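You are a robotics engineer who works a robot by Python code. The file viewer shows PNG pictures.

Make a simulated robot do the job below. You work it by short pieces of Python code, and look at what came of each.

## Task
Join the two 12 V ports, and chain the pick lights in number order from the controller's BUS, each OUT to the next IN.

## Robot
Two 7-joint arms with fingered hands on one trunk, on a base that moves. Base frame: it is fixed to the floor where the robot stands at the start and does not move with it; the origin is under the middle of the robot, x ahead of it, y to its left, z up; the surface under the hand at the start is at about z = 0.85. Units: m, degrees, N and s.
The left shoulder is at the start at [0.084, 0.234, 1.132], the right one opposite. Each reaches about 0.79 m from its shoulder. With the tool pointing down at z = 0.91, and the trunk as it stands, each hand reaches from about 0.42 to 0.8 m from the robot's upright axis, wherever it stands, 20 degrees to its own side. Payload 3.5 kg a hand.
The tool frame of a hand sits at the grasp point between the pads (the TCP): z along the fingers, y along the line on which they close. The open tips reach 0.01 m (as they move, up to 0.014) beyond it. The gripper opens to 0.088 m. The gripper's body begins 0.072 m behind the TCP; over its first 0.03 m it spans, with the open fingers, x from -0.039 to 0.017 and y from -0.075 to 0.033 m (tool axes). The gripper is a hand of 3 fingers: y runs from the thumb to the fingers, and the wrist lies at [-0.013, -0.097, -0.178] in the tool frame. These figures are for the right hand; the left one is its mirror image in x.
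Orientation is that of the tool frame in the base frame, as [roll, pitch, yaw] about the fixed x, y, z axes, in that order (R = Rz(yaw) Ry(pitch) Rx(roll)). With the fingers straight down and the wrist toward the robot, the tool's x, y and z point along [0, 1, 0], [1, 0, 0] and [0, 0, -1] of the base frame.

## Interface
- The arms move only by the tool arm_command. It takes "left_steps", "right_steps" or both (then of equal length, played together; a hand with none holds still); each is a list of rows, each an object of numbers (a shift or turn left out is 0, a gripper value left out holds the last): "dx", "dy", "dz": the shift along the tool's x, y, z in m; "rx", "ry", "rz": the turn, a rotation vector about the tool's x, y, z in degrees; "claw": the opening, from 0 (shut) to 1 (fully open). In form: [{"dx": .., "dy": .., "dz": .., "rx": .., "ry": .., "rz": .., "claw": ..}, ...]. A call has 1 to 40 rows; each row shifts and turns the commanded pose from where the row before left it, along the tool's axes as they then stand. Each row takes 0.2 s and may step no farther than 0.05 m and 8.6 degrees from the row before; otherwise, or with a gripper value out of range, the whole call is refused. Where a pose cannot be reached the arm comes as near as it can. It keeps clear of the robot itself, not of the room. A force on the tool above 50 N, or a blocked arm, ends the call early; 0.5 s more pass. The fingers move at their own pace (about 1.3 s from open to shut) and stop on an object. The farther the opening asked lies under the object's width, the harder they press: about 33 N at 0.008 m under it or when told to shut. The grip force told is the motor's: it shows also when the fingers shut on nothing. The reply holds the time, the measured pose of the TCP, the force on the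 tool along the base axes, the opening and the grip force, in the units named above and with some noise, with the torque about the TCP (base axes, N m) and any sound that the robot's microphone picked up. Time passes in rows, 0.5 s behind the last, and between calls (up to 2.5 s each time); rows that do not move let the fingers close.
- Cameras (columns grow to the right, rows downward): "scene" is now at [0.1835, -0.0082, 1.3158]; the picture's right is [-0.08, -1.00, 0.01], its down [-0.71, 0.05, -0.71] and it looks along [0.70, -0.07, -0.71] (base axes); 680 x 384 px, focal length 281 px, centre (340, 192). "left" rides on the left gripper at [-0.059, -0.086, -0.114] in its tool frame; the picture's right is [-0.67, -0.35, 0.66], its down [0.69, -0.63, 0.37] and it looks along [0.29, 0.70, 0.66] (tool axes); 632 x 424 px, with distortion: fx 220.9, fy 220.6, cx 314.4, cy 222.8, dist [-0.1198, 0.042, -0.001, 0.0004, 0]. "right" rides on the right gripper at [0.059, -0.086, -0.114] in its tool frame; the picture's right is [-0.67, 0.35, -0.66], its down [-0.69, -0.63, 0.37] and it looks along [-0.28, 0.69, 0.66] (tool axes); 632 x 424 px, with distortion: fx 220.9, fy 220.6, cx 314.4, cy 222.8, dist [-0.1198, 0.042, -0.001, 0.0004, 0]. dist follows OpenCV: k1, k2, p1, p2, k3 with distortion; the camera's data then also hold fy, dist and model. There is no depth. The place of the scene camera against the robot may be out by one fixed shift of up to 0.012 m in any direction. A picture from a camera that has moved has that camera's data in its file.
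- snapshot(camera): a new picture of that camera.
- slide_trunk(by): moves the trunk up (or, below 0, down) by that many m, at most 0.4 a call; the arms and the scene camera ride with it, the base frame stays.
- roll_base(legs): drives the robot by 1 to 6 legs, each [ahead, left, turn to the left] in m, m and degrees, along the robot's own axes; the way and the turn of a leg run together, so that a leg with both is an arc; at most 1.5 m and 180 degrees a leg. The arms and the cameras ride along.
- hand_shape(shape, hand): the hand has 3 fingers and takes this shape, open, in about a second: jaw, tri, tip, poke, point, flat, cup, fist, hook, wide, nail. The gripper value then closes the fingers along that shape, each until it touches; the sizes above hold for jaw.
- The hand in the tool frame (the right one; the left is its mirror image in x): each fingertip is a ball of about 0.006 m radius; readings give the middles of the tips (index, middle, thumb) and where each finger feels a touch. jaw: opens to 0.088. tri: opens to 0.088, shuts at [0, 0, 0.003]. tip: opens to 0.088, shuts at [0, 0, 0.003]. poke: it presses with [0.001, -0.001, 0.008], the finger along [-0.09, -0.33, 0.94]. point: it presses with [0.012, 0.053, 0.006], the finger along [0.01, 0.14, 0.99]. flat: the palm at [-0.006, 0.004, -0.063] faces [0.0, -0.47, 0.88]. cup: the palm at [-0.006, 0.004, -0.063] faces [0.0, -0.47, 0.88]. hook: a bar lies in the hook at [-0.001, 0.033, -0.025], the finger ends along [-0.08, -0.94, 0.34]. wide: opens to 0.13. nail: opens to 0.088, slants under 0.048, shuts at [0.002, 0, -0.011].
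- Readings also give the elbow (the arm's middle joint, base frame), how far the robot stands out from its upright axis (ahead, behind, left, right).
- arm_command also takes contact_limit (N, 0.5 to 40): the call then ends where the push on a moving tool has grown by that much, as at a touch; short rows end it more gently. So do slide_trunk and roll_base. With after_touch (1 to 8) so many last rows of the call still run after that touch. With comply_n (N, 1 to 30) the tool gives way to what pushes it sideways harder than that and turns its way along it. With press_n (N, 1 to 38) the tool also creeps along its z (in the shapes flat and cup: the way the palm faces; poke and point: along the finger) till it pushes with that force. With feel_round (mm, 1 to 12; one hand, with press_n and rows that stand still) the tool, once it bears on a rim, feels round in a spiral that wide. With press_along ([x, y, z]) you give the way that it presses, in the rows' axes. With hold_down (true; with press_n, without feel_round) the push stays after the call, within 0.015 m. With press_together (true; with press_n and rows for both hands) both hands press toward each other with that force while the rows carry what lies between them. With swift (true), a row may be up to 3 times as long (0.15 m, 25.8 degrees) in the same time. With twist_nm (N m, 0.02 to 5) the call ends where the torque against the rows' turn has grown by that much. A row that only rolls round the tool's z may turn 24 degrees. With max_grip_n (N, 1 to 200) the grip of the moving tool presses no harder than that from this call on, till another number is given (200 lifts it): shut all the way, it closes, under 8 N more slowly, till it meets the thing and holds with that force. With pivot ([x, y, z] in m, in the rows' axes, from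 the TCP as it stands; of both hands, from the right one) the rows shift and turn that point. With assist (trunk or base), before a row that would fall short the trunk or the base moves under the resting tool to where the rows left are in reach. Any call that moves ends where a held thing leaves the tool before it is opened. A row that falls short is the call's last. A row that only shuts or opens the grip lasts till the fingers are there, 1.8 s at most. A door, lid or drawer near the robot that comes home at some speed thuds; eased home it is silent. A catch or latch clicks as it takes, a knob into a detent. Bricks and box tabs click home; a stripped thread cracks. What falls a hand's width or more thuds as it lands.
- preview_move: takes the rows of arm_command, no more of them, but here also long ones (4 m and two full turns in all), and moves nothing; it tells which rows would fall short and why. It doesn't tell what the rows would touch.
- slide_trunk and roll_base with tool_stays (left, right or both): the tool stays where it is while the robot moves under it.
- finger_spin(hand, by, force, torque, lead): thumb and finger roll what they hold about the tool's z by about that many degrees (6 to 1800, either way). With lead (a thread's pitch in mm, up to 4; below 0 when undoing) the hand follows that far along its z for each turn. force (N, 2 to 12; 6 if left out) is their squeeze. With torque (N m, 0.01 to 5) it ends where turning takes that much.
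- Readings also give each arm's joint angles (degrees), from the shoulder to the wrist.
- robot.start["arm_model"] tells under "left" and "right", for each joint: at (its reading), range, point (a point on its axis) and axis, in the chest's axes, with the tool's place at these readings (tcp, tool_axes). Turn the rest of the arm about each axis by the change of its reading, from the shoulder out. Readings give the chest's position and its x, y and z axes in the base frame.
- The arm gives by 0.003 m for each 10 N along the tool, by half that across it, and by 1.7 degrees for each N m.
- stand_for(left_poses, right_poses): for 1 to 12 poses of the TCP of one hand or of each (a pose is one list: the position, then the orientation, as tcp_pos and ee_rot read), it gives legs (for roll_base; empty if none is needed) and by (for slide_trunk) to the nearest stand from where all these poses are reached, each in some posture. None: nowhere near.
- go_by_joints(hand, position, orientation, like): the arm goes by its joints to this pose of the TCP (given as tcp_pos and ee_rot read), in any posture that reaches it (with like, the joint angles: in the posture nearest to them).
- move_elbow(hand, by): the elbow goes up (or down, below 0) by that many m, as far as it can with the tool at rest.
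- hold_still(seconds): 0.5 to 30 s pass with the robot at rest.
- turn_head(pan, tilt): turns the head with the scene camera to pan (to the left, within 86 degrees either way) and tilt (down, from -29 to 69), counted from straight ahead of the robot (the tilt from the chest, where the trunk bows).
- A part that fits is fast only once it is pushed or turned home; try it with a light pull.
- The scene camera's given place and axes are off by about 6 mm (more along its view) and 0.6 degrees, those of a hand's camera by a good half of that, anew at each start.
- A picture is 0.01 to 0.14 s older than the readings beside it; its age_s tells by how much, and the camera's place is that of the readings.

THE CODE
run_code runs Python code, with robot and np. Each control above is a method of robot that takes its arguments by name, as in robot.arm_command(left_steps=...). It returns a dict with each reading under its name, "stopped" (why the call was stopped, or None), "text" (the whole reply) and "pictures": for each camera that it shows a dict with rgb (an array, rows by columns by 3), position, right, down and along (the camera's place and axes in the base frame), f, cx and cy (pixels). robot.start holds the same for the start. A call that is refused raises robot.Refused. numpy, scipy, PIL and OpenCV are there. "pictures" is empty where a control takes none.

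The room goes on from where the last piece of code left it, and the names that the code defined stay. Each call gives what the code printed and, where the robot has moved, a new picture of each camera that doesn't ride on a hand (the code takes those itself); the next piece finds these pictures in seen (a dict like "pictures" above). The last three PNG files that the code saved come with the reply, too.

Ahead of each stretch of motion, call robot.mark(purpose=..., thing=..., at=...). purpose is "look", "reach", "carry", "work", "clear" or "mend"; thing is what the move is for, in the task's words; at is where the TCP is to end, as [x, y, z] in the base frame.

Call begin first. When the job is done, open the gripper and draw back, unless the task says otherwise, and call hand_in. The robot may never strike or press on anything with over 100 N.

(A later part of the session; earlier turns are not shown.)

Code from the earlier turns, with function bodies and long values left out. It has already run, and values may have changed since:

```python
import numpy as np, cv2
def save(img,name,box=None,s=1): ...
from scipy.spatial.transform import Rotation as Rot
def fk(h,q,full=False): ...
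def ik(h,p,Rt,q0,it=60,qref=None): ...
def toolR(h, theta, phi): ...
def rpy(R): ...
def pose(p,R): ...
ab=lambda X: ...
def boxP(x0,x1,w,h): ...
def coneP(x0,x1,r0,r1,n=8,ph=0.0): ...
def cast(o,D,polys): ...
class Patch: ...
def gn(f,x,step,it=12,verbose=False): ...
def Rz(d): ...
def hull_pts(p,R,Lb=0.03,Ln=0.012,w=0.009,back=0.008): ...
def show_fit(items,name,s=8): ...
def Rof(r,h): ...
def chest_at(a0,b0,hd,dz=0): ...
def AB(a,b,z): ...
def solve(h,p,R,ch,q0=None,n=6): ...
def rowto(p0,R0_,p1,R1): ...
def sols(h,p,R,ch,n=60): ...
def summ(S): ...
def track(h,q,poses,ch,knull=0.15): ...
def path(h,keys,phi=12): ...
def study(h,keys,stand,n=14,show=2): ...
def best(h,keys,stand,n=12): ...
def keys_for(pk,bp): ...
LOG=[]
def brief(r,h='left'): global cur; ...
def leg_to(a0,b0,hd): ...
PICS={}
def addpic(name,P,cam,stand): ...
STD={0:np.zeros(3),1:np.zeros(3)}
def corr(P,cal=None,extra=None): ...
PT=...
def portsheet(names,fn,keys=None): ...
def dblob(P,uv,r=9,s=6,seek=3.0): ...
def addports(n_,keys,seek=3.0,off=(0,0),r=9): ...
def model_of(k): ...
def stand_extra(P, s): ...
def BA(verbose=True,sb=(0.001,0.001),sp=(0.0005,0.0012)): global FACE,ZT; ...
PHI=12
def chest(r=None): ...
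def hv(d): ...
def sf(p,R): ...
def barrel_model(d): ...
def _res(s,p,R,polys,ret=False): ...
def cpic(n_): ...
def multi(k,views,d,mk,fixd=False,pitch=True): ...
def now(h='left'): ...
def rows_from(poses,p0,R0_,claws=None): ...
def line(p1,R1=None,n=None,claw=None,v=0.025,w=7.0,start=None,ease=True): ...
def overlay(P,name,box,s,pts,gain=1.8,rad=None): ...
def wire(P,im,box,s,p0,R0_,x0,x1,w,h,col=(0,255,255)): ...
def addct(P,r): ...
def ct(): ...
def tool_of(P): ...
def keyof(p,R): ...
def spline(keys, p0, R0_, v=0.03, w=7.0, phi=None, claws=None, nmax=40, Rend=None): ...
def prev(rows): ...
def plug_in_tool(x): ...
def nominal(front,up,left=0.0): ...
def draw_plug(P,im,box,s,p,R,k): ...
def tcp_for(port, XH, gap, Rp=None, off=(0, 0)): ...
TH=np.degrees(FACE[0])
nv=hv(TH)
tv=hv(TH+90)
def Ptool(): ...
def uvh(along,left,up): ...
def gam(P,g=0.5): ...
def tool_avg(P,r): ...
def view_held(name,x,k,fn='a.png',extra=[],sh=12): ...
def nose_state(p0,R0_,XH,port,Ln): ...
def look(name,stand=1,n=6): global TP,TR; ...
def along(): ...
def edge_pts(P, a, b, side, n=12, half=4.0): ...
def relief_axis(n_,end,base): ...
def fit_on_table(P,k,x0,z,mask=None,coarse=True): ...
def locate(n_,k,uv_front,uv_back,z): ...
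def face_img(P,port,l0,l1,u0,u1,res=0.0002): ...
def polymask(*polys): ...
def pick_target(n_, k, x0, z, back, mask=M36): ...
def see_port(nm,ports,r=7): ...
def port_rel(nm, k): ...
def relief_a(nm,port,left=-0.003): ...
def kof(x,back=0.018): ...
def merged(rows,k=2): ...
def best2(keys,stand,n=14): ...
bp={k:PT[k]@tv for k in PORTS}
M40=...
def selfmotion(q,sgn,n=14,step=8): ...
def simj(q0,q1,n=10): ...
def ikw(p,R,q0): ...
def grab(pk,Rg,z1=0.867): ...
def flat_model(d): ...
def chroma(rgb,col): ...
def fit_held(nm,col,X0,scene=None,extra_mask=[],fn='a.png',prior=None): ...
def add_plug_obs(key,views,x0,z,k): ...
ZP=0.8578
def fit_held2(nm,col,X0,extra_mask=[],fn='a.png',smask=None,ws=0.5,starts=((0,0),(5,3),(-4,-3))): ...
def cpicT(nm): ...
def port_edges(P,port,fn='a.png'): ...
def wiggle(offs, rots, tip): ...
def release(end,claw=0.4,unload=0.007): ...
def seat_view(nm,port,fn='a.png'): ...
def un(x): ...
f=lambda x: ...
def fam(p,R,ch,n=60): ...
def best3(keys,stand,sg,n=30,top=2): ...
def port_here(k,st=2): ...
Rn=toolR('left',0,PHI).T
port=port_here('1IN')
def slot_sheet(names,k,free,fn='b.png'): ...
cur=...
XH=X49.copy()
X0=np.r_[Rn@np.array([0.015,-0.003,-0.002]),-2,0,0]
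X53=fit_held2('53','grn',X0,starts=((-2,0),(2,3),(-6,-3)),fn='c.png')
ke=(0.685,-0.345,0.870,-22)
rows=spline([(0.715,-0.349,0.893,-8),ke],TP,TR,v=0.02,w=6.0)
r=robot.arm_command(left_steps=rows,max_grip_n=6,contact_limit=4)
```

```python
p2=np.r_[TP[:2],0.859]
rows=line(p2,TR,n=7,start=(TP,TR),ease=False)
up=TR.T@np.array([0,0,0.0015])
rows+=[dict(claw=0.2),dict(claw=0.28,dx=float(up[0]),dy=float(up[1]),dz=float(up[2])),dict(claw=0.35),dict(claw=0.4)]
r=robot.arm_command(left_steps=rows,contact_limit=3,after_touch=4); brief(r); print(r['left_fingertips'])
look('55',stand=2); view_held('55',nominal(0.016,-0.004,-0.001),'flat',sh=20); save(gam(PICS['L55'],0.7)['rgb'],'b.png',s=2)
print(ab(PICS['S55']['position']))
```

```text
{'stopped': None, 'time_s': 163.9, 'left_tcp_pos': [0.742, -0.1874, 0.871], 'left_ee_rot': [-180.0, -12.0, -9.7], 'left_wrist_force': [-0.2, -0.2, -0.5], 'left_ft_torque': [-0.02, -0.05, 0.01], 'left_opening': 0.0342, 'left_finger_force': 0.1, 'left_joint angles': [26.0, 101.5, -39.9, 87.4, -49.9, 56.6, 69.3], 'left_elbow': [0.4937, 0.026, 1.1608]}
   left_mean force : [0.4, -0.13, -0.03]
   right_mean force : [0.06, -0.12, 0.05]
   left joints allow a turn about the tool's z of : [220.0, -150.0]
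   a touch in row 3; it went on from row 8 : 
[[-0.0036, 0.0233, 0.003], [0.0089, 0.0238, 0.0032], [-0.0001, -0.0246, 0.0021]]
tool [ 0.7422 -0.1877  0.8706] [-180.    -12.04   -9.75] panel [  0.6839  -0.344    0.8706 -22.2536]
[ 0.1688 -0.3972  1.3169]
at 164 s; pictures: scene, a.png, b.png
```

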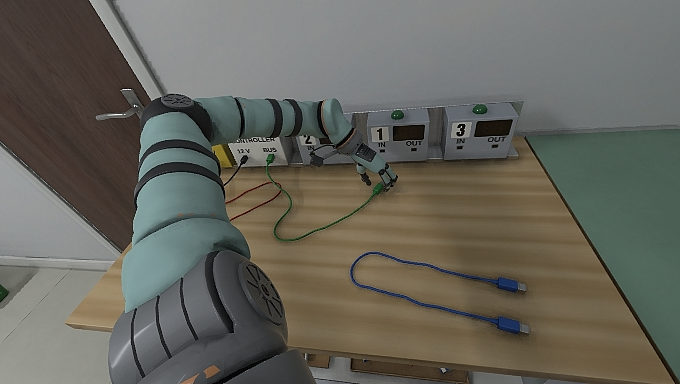

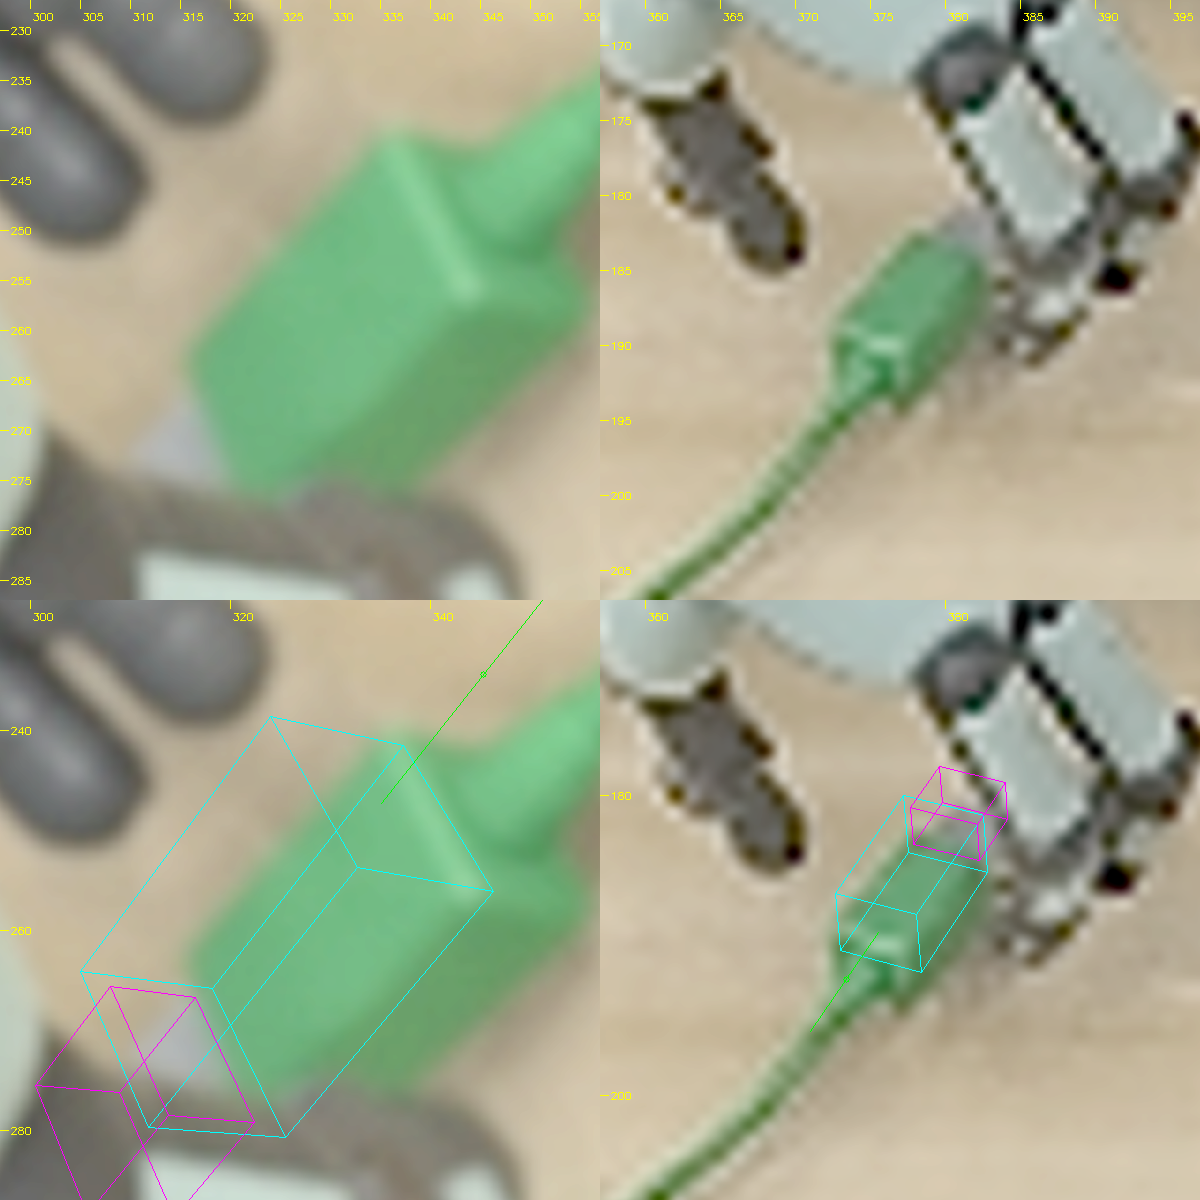

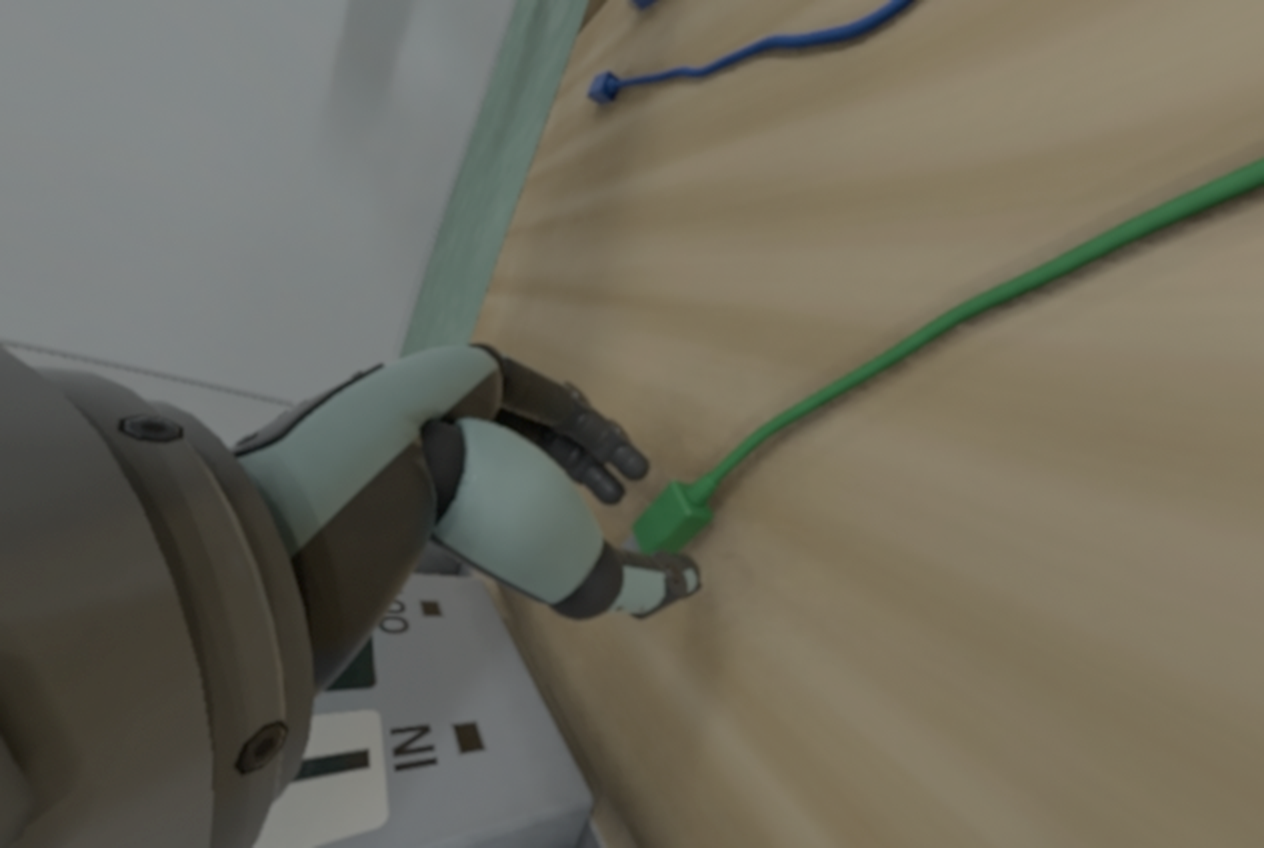

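```python
addports('S55',['1IN','1OUT','3IN','3OUT']); see_port('55',['1IN','1OUT']); see_port('54',['1IN','1OUT']); D=BA(0,sb=(0.002,0.005),sp=(0.0006,0.0012)); print(STD[2]*1000,ab(port_here('1IN')),ab(PT['1IN']))
xs,it=locate('S55','grn',(380,184),(375,191),ZP)
x55,pk=pick_target('55','grn',xs,ZP,0.0165,M40); print(keyof(pk,toolR('left',x55[2],PHI)),keyof(TP,TR))
```

```text
1IN [232.09 369.02] [233.48 368.53]
1OUT [213.93 304.83] [214.9  303.87]
1IN [233.63 369.88] [233.24 370.09]
1OUT [215.14 305.59] [214.85 304.87]
[ 1.30487545 -0.86261573 -0.13888042] [ 0.7822 -0.3533  0.9043] [ 0.7833 -0.3546  0.9043]
S55 grn front [  0.757   -0.1913 -12.9858] panel [ 0.6976 -0.3507  0.8578] -25.5 res 14.4
front [  0.7566  -0.1934 -16.8873] shift [-0.4 -2.1] -3.9 res 3.0
[  0.68235567  -0.34451714   0.8578     -29.39384643] [  0.68390838  -0.34400096   0.87059987 -22.25364126]
at 164 s; pictures: a.png
```

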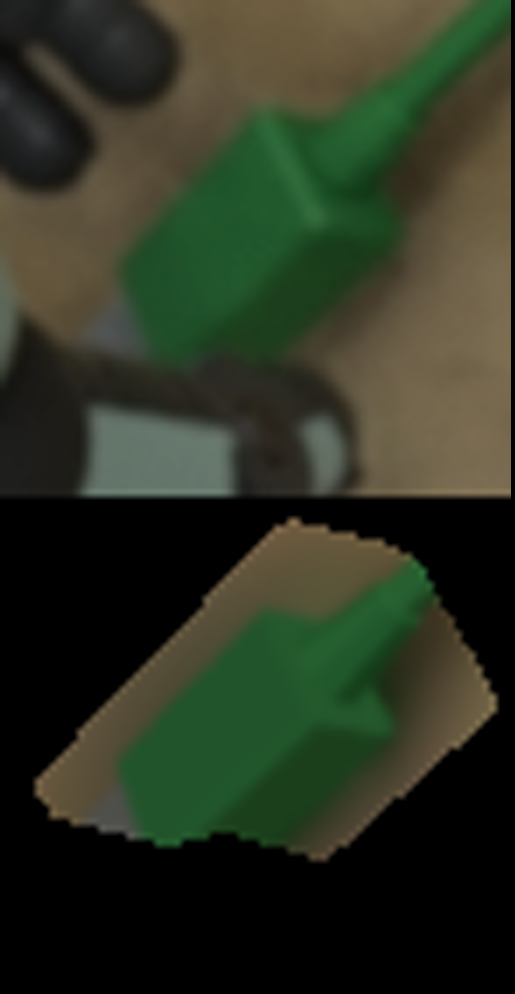

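```python
def grab2(pk,Rg,z1=0.867,n1=5,grip=25):
    p1=np.r_[pk[:2],z1]; p2=np.r_[pk[:2],0.857]
    rows=line(p1,Rg,n=n1,start=(TP,TR),ease=False)+line(p2,Rg,n=5,start=(p1,Rg),ease=False)+[dict(claw=c_) for c_ in (0.31,0.25,0.2,0.14,0.0)]
    r=robot.arm_command(left_steps=rows,contact_limit=2.5,after_touch=5,max_grip_n=grip); brief(r); print(r['left_fingertips']); return r
robot.mark(purpose='reach',thing='green plug, fresh grip',at=[float(v) for v in pk])
Rg=toolR('left',x55[2]+3,PHI); pk2=pk+0.001*hv(x55[2]+90)
r=grab2(pk2,Rg,n1=1)
look('56',stand=2); view_held('56',nominal(0.016,-0.002,-0.001),'flat',sh=20)
```

```text
{'stopped': None, 'time_s': 167.5, 'left_tcp_pos': [0.7412, -0.189, 0.862], 'left_ee_rot': [179.9, -12.0, -13.7], 'left_wrist_force': [-0.2, -1.1, 1.2], 'left_ft_torque': [-0.04, 0.03, 0.04], 'left_opening': 0.015, 'left_finger_force': 25.1, 'left_joint angles': [26.7, 99.3, -40.2, 85.3, -51.9, 60.3, 64.8], 'left_elbow': [0.4939, 0.0275, 1.1488]}
   left_mean force : [0.08, -0.11, 0.4]
   left_touch : [[-0.0059, 0.0087, 0.0024], [0.0102, 0.0112, 0.0033], [-0.0014, -0.0067, 0.0009]]
   right_mean force : [0.03, -0.07, -0.02]
   left joints allow a turn about the tool's z of : [210.0, -150.0]
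   a touch in row 6; it went on from row 7 : 
[[-0.0058, 0.0118, 0.0026], [0.0099, 0.014, 0.0033], [-0.0005, -0.0098, 0.0005]]
tool [ 0.7408 -0.1885  0.8615] [179.93 -11.96 -13.71] panel [  0.6824  -0.3445   0.8615 -26.2171]
at 167 s; pictures: scene, a.png
```

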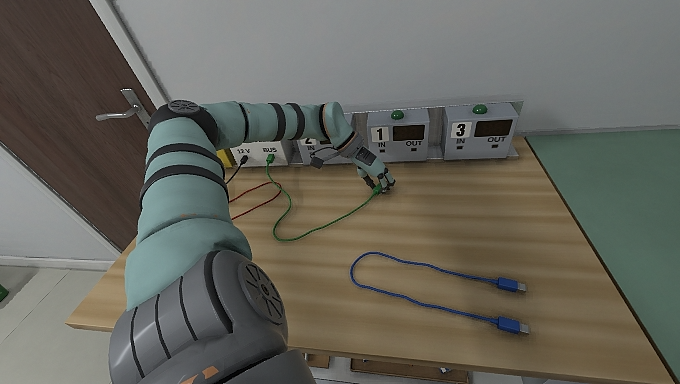

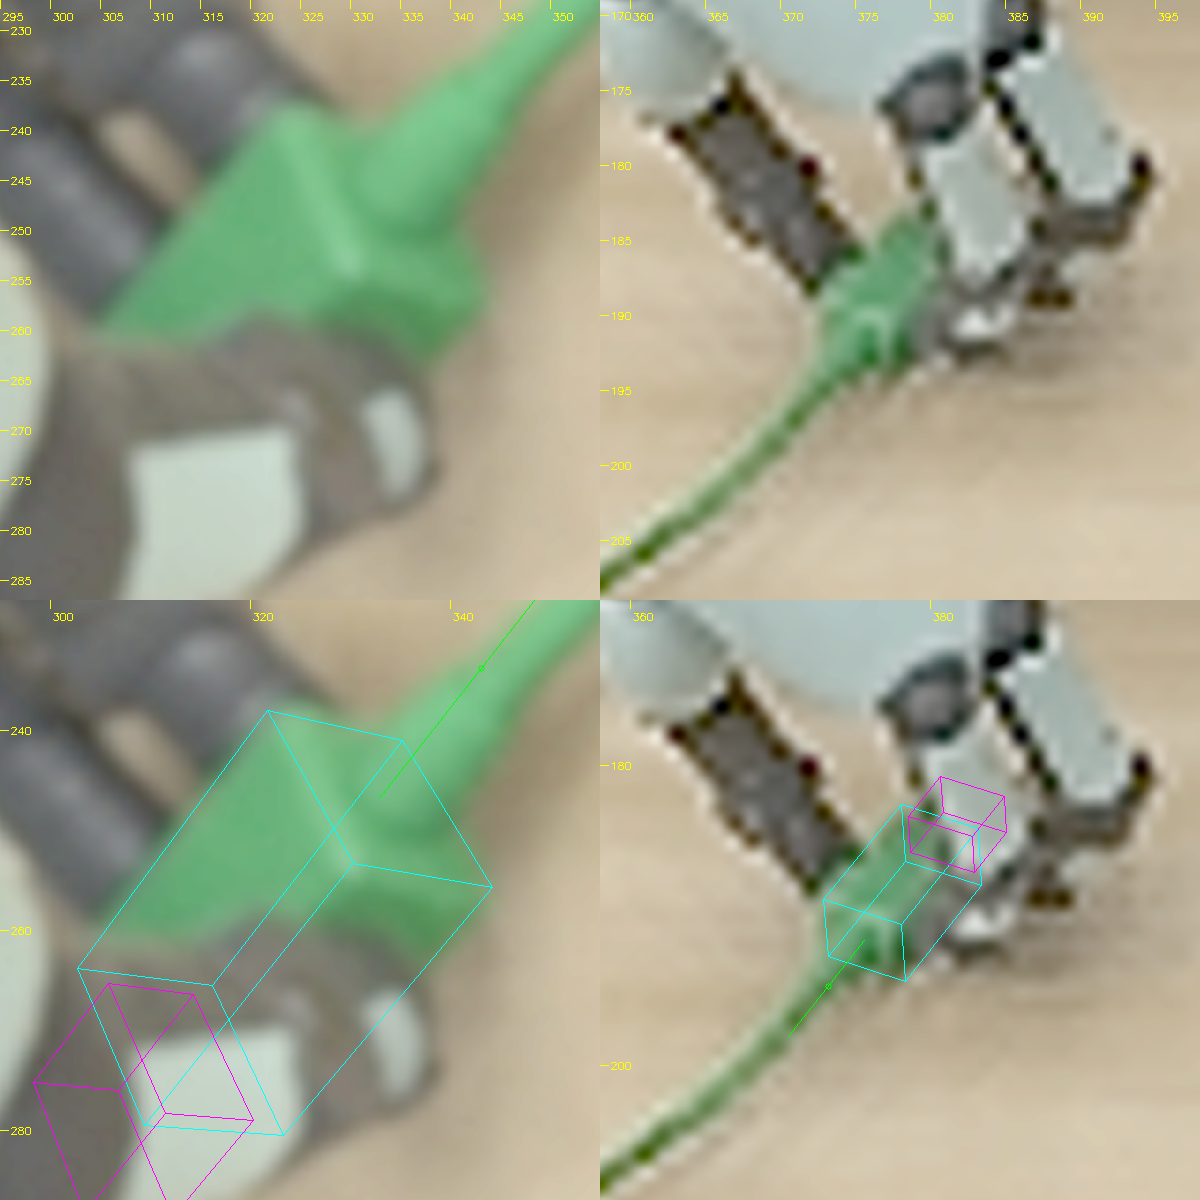

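```python
robot.mark(purpose='carry',thing='green cable plug to IN of pick light 1',at=[float(v) for v in AB(0.769,bp['1IN'],0.905)])
XH=np.r_[Rn@np.array([0.0155,-0.003,-0.002]),-6,0,0]
port=port_here('1IN')-0.0005*tv
p1,R1=tcp_for(port,XH,0.030,Rp=Rz(TH-5),off=(0,0)); k1=keyof(p1,R1); print(k1)
rows=spline([(0.690,-0.345,0.885,-20),tuple(k1)],TP,TR,v=0.02,w=6.0,Rend=R1)
r=robot.arm_command(left_steps=rows); brief(r); print(r['left_fingertips'])
look('57',stand=2); slot_sheet(['S57'],'1IN',['2IN','1OUT','3IN','3OUT'])
X57=fit_held2('57','grn',XH,starts=((-6,0),(-2,3),(-9,-3)),fn='c.png'); print(nose_state(TP,TR,X57,port,0.0122)); view_held('57',X57,'flat',sh=16,extra=[port])
```

```text
[ 0.73669196 -0.35110218  0.90627517  1.        ]
{'stopped': None, 'time_s': 169.4, 'left_tcp_pos': [0.7958, -0.1832, 0.9061], 'left_ee_rot': [-179.8, -12.1, 13.4], 'left_wrist_force': [-0.6, 0.3, -0.2], 'left_ft_torque': [0.01, 0.03, -0.01], 'left_opening': 0.0144, 'left_finger_force': 25.3, 'left_joint angles': [33.2, 101.8, -41.2, 84.8, -60.1, 48.1, 101.4], 'left_elbow': [0.4951, 0.0222, 1.1657]}
   left_touch : [[-0.0049, 0.0087, 0.0021], [0.0095, 0.01, 0.0031], [-0.0002, -0.0061, 0.0009]]
   left joints allow a turn about the tool's z of : [310.0, -20.0]
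[[-0.0058, 0.0118, 0.0026], [0.0099, 0.014, 0.0033], [-0.0005, -0.0098, 0.0005]]
tool [ 0.7959 -0.1834  0.906 ] [-179.85  -12.1    13.4 ] panel [ 0.7373 -0.3514  0.906   0.8965]
  front [15.9 -2.8 -2.2] tip [27.1 -4.  -2.3] ypr [-6.4 -0.7 -1.1] scene off [ 0.4 -0.4  0.5] 1.494
  front [15.5 -3.  -2.6] tip [26.7 -4.6 -3.2] ypr [-8.  -2.9 -1.6] scene off [ 0.5 -0.9  0.4] 1.475
  front [15.5 -3.1 -2.7] tip [26.7 -4.7 -3.3] ypr [-8.1 -3.1 -1.3] scene off [ 0.5 -0.8  0.6] 1.479
tip: depth -17.3 left -1.8 up -1.5 mm; yaw -7.0 pitch -2.8
at 169 s; pictures: scene, b.png, c.png, a.png
```

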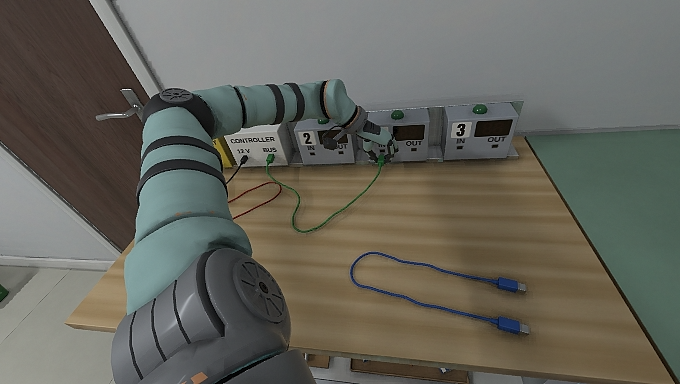

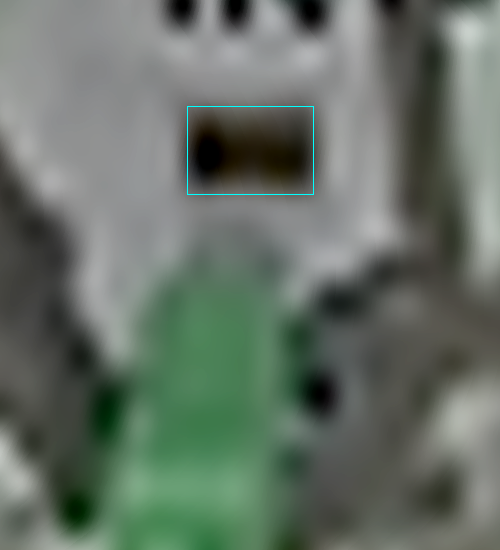

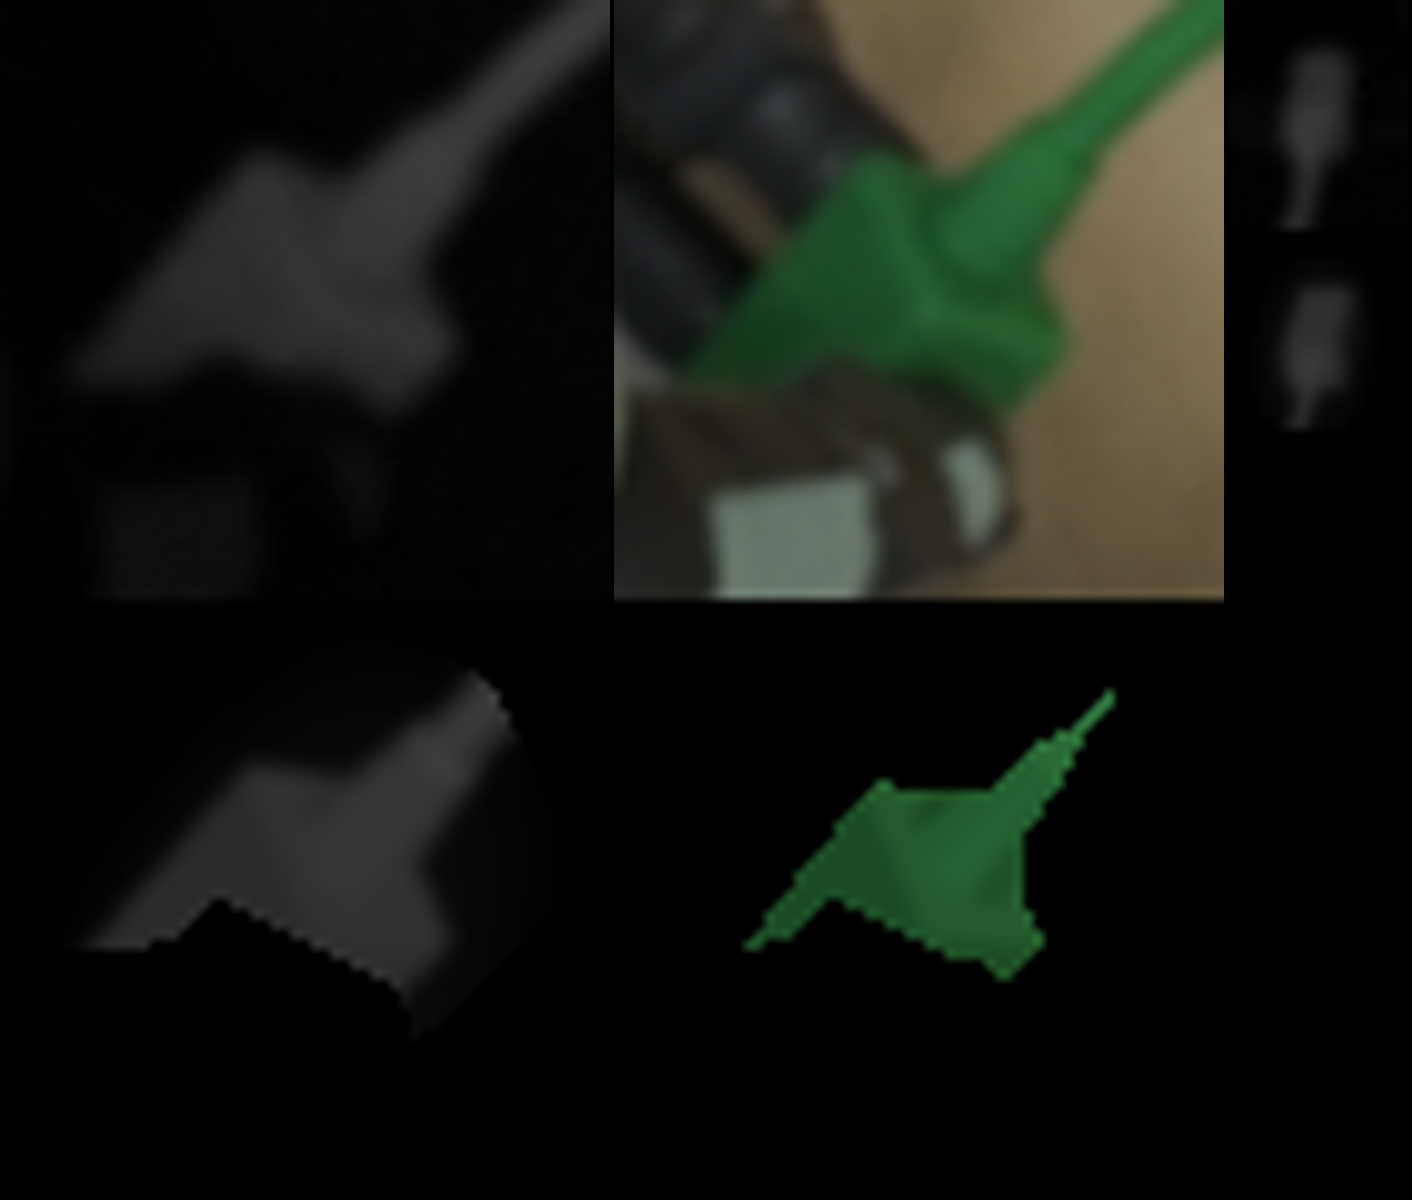

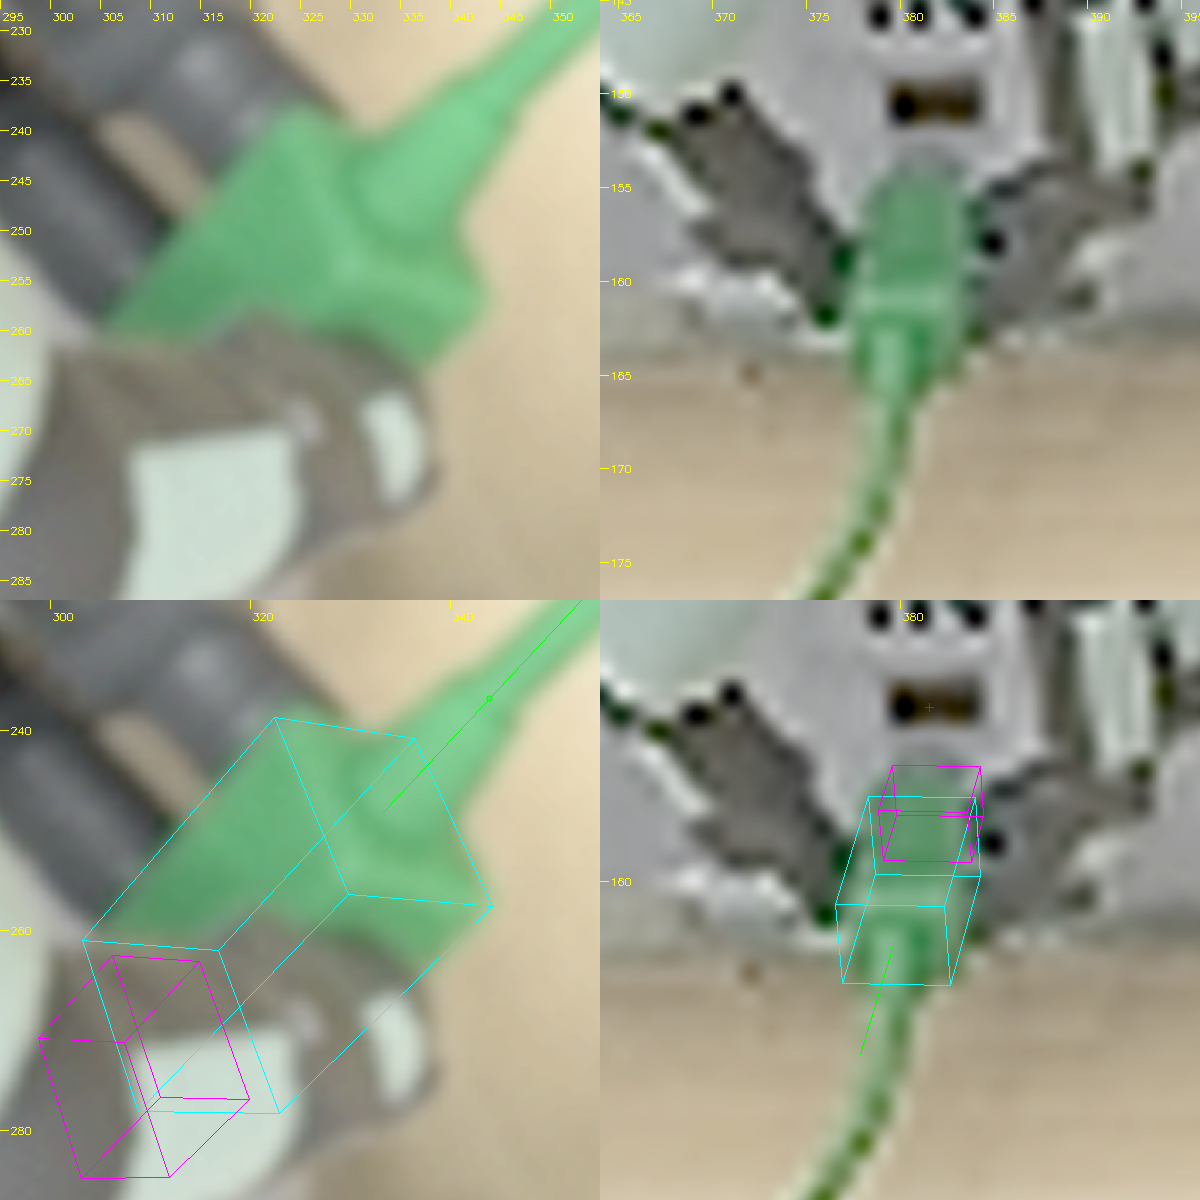

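```python
XH=np.r_[Rn@np.array([0.0157,-0.0026,-0.0022]),-5.5,-1,-1]
print(nose_state(TP,TR,XH,port,0.0122))
p1=TP+0.0150*nv-0.0005*tv+[0,0,0.0003]
r=robot.arm_command(left_steps=line(p1,TR,n=3,start=(TP,TR))); brief(r); print(r['left_fingertips'])
look('58',stand=2,n=10); slot_sheet(['S57','S58'],'1IN',['2IN','1OUT','3IN','3OUT']); print(nose_state(TP,TR,XH,port,0.0122))
def strips(n_,k):
    im=face_img(cpic(n_),PT[k],-0.012,0.012,-0.010,0.010,0.001).astype(float).mean(2); np.set_printoptions(linewidth=200); print(im.round(0).astype(int))
strips('S57','1IN'); strips('S58','1IN')
```

```text
tip: depth -17.0 left -0.9 up -0.7 mm; yaw -4.6 pitch -0.9
{'stopped': None, 'time_s': 170.4, 'left_tcp_pos': [0.8107, -0.1794, 0.9063], 'left_ee_rot': [-179.8, -12.1, 13.3], 'left_wrist_force': [0.5, 0.0, -0.5], 'left_ft_torque': [-0.02, 0.02, 0.03], 'left_opening': 0.0144, 'left_finger_force': 24.2, 'left_joint angles': [35.8, 98.8, -41.4, 79.8, -62.9, 52.2, 99.2], 'left_elbow': [0.5046, 0.0185, 1.153]}
   left_touch : [[-0.0049, 0.0087, 0.0021], [0.0094, 0.0111, 0.0034], [-0.0004, -0.0063, 0.0006]]
   left joints allow a turn about the tool's z of : [310.0, -20.0]
[[-0.0058, 0.0118, 0.0026], [0.0099, 0.014, 0.0033], [-0.0005, -0.0098, 0.0005]]
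tool [ 0.8109 -0.1802  0.9061] [-179.84  -12.12   13.38] panel [ 0.7526 -0.3515  0.9061  0.8771]
tip: depth -1.7 left -1.0 up -0.5 mm; yaw -4.6 pitch -0.9
[[75 75 75 79 85 88 86 80 80 85 90 88 82 77 75 77 84 93 96 91 81 80 89 89]
 [73 70 69 72 78 83 84 81 82 85 88 87 84 80 80 82 87 95 97 88 78 77 85 86]
 [70 68 65 66 71 76 78 79 80 80 81 81 81 81 82 83 84 86 85 79 72 73 83 85]
 [69 67 65 65 67 70 71 72 73 74 74 75 75 75 75 75 74 74 73 71 70 73 81 81]
 [68 69 68 66 64 62 63 64 66 67 67 67 68 67 66 65 62 61 62 67 72 76 80 78]
 [68 71 72 68 61 56 53 53 54 55 57 57 58 55 53 49 48 46 52 64 75 81 80 75]
 [70 73 74 69 62 51 42 37 34 38 40 42 41 39 36 34 32 30 41 59 78 85 80 73]
 [71 75 76 71 64 50 34 23 18 23 26 28 27 26 24 23 19 19 31 56 77 86 80 73]
 [73 77 77 74 67 50 29  9  3  8 14 14 15 14 15 15 12 11 27 52 77 86 81 75]
 [75 78 78 75 70 48 23  1  0  0  3  4  4  5  6  7  4  4 22 51 76 86 82 78]
 [76 78 77 76 71 50 20  0  0  0  0  1  1  1  1  1  0  0 19 49 78 88 82 79]
 [77 78 77 77 72 51 24  0  0  0  0  1  2  2  1  0  0  0 18 51 79 89 83 80]
 [77 79 77 77 73 53 29  7  0  4  9  9 11  9  6  4  2  3 24 53 80 89 84 81]
 [78 79 78 77 72 57 36 22 17 23 26 28 27 26 22 19 16 17 33 56 76 85 82 83]
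 [77 79 78 76 71 60 46 37 35 41 44 46 45 44 40 39 35 36 44 57 72 79 80 84]
 [76 77 76 76 73 65 56 50 50 55 57 58 58 58 56 55 52 53 55 60 67 75 79 85]
 [74 74 74 75 74 69 61 56 55 57 58 58 59 61 63 64 64 65 64 63 67 74 80 88]
 [73 72 72 75 76 71 63 57 54 54 53 52 54 58 63 67 69 69 68 67 69 75 83 93]
 [72 71 72 76 78 71 63 55 52 50 48 47 48 53 59 65 69 71 72 70 73 78 85 95]
 [74 71 73 79 80 71 60 50 49 49 47 45 45 48 52 61 67 73 78 78 80 82 85 89]]
[[57 58 59 63 69 72 67 57 53 59 67 68 63 59 59 61 61 60 57 54 53 51 49 49]
 [56 55 56 60 65 69 65 58 55 60 66 68 66 63 64 65 66 66 64 61 56 52 49 47]
 [55 55 55 57 60 61 59 54 53 55 59 62 64 65 65 65 65 66 64 62 58 53 49 47]
 [56 57 58 57 55 53 49 47 45 46 49 51 54 55 56 55 57 57 58 58 57 54 50 47]
 [58 60 61 56 50 44 39 38 36 36 36 38 39 40 39 40 40 42 47 51 56 55 50 47]
 [59 62 63 56 45 36 32 30 28 27 26 25 26 26 25 25 25 26 32 44 53 56 51 47]
 [58 61 61 54 45 34 29 27 23 22 21 20 20 19 17 16 15 14 22 37 52 57 52 48]
 [56 58 59 54 47 38 31 27 23 22 22 23 24 23 20 18 14 12 20 37 52 59 55 51]
 [55 56 56 53 49 42 35 28 25 25 27 29 32 31 28 24 19 16 23 38 54 60 57 53]
 [54 54 53 50 48 41 35 29 27 29 31 32 34 33 32 29 23 19 24 39 52 59 57 53]
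 [55 53 51 47 45 39 34 30 29 32 33 32 31 30 30 29 24 20 25 36 50 54 52 47]
 [55 53 49 45 41 37 33 31 32 35 36 32 28 26 28 29 24 21 25 35 45 48 46 39]
 [55 53 49 44 40 36 34 34 36 38 38 33 28 27 30 31 26 22 23 31 38 40 36 31]
 [54 53 50 45 40 37 37 38 38 40 39 35 32 33 36 36 30 23 22 26 29 30 27 24]
 [54 54 52 46 41 38 39 40 40 39 39 39 38 40 43 41 34 25 21 21 22 21 19 19]
 [58 58 54 47 41 38 40 42 41 40 40 41 43 46 49 44 35 25 18 17 18 16 16 19]
 [65 62 55 47 40 37 39 41 40 39 39 41 44 48 51 46 33 19 14 15 18 18 19 24]
 [68 64 56 46 39 35 37 39 39 38 39 39 41 46 50 43 28 13 10 17 24 27 28 32]
 [61 60 55 46 37 35 37 39 39 38 38 38 39 44 49 42 23  8  7 18 30 36 39 39]
 [49 55 54 45 36 34 37 39 39 38 38 38 39 44 48 40 23  8  6 15 27 38 44 44]]
at 170 s; pictures: scene, b.png
```

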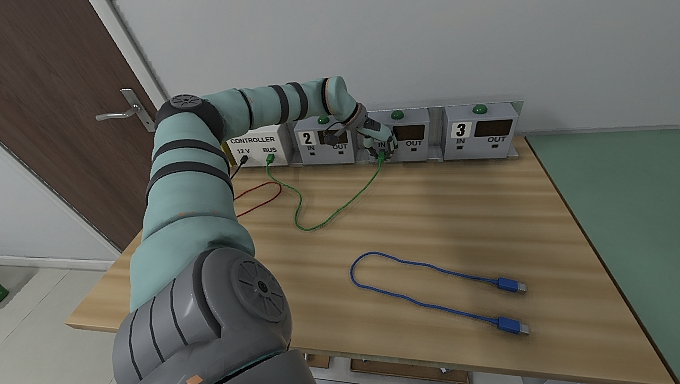

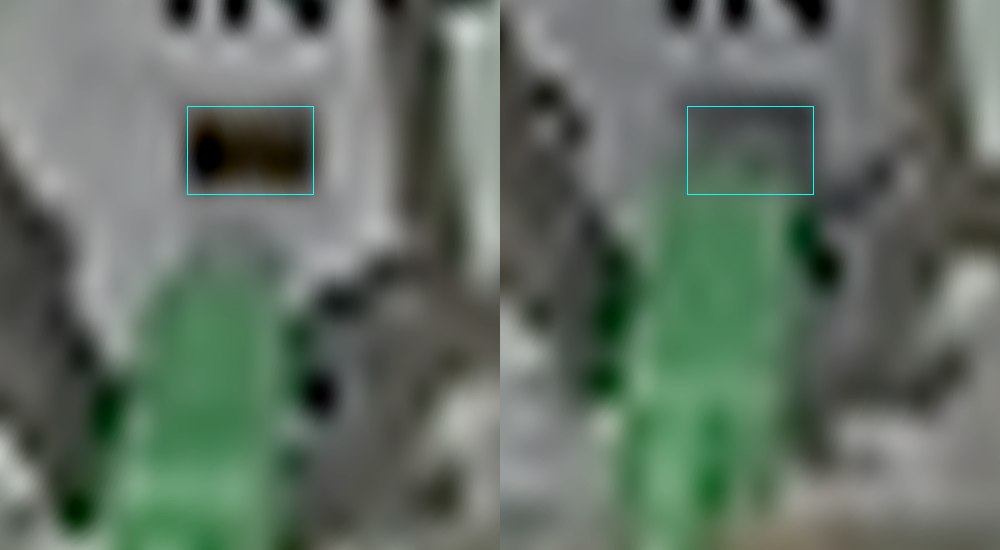

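```python
robot.mark(purpose='work',thing='press green plug into IN of pick light 1',at=[float(v) for v in TP+0.016*nv])
def feed(dist,n,left0=0.0,left1=0.0,up0=0.0,up1=0.0,limit=10,**kw):
    ps=[(TP+dist*(i+1)/n*nv+(left0+(left1-left0)*i/max(n-1,1))*tv+[0,0,up0+(up1-up0)*i/max(n-1,1)],TR) for i in range(n)]
    r=robot.arm_command(left_steps=rows_from(ps,TP,TR),contact_limit=limit,**kw); rep(r); return r
def rep(r):
    global cur
    cur=r; LOG.append(r); F=np.array(r['left_wrist_force']); k=keyof(np.array(r['left_tcp_pos']),Rot.from_euler('xyz',r['left_ee_rot'],degrees=True).as_matrix())
    print(r['time_s'],'stopped:',r['stopped'],'| tcp',k.round(4),'| F n,t,z',round(F@nv,1),round(F@tv,1),F[2],'| open',r['left_opening'],r['left_finger_force'],'\n  tips',r['left_fingertips'],'\n  touch',r.get('left_touch'),[l for l in r['text'].split('\n') if 'heard' in l or 'touch in' in l])
r=feed(0.009,8,left0=-0.0006,left1=0.0002,limit=10)
look('59',stand=2); slot_sheet(['S58','S59'],'1IN',['2IN','1OUT','3IN','3OUT']); print(nose_state(TP,TR,XH,port,0.0122)); view_held('59',XH,'flat',sh=16,extra=[port])
```

```text
172.3 stopped: None | tcp [ 0.7586 -0.3515  0.9079  0.7935] | F n,t,z -5.5 -2.6 -0.5 | open 0.0138 24.5 
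  tips [[-0.0058, 0.0118, 0.0026], [0.0091, 0.0141, 0.0038], [-0.0018, -0.0093, 0.0008]] 
  touch [[-0.0066, 0.0112, 0.0029], [0.0088, 0.01, 0.0032], [-0.0013, -0.0057, 0.0011]] []
tool [ 0.8169 -0.1794  0.9082] [-179.77  -12.01   13.27] panel [ 0.7587 -0.352   0.9082  0.768 ]
tip: depth 4.3 left -1.5 up 1.5 mm; yaw -4.7 pitch -1.0
at 172 s; pictures: scene, b.png, a.png
```

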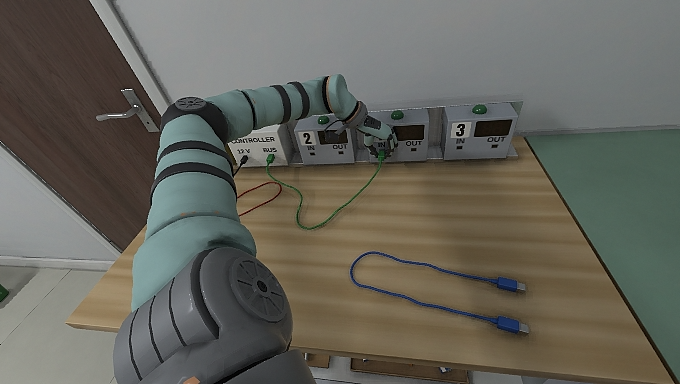

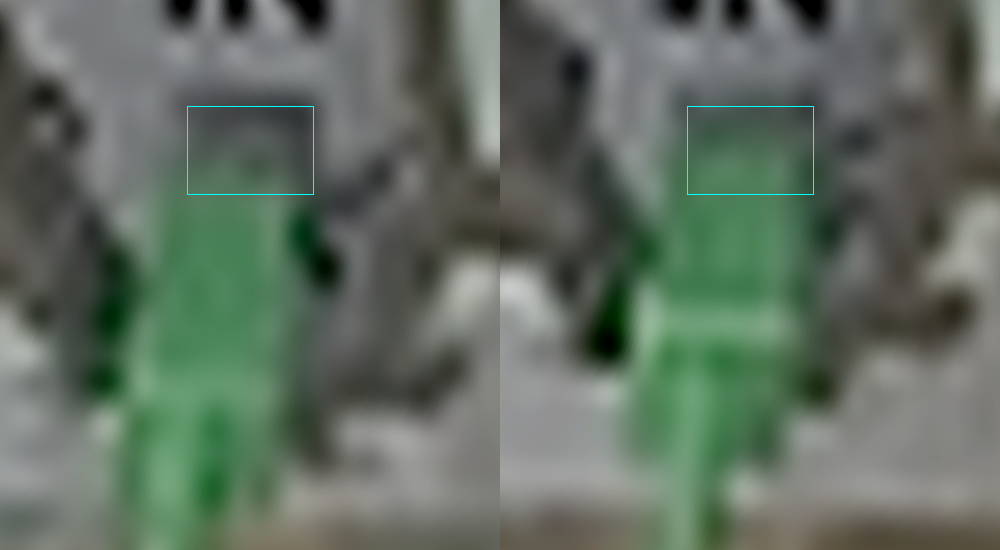

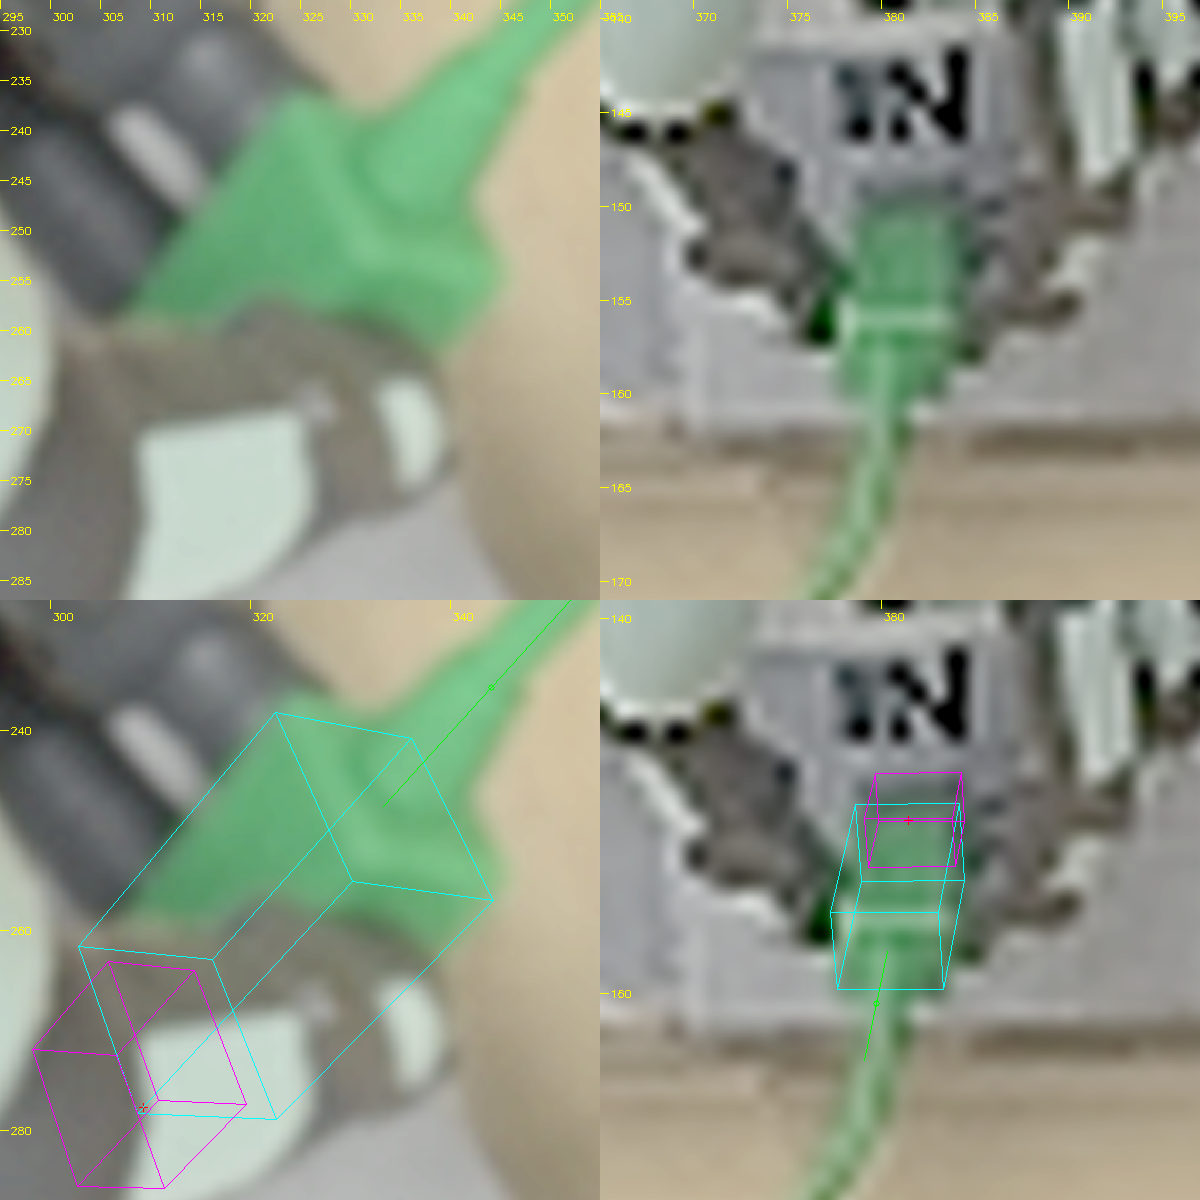

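```python
r=feed(0.012,8,left0=0.0,left1=0.0,up0=-0.0006,up1=-0.002,limit=14)
look('60',stand=2); slot_sheet(['S59','S60'],'1IN',['2IN','1OUT','3IN','3OUT']); print(nose_state(TP,TR,XH,port,0.0122)); view_held('60',XH,'flat',sh=16,extra=[port])
```

```text
174.1 stopped: None | tcp [ 0.7686 -0.352   0.906   0.6935] | F n,t,z -11.0 -1.7 1.6 | open 0.0137 24.9 
  tips [[-0.0074, 0.012, 0.0029], [0.0091, 0.0141, 0.0038], [-0.0031, -0.0098, 0.0009]] 
  touch [[-0.0076, 0.0102, 0.0032], [0.0106, 0.0105, 0.0032], [-0.0025, -0.0062, 0.001]] ['heard: snap']
tool [ 0.8264 -0.1777  0.9062] [-179.87  -11.89   13.18] panel [ 0.7683 -0.3525  0.9062  0.6725]
tip: depth 13.9 left -2.0 up -0.5 mm; yaw -4.8 pitch -1.1
at 174 s; pictures: scene, b.png, a.png
```

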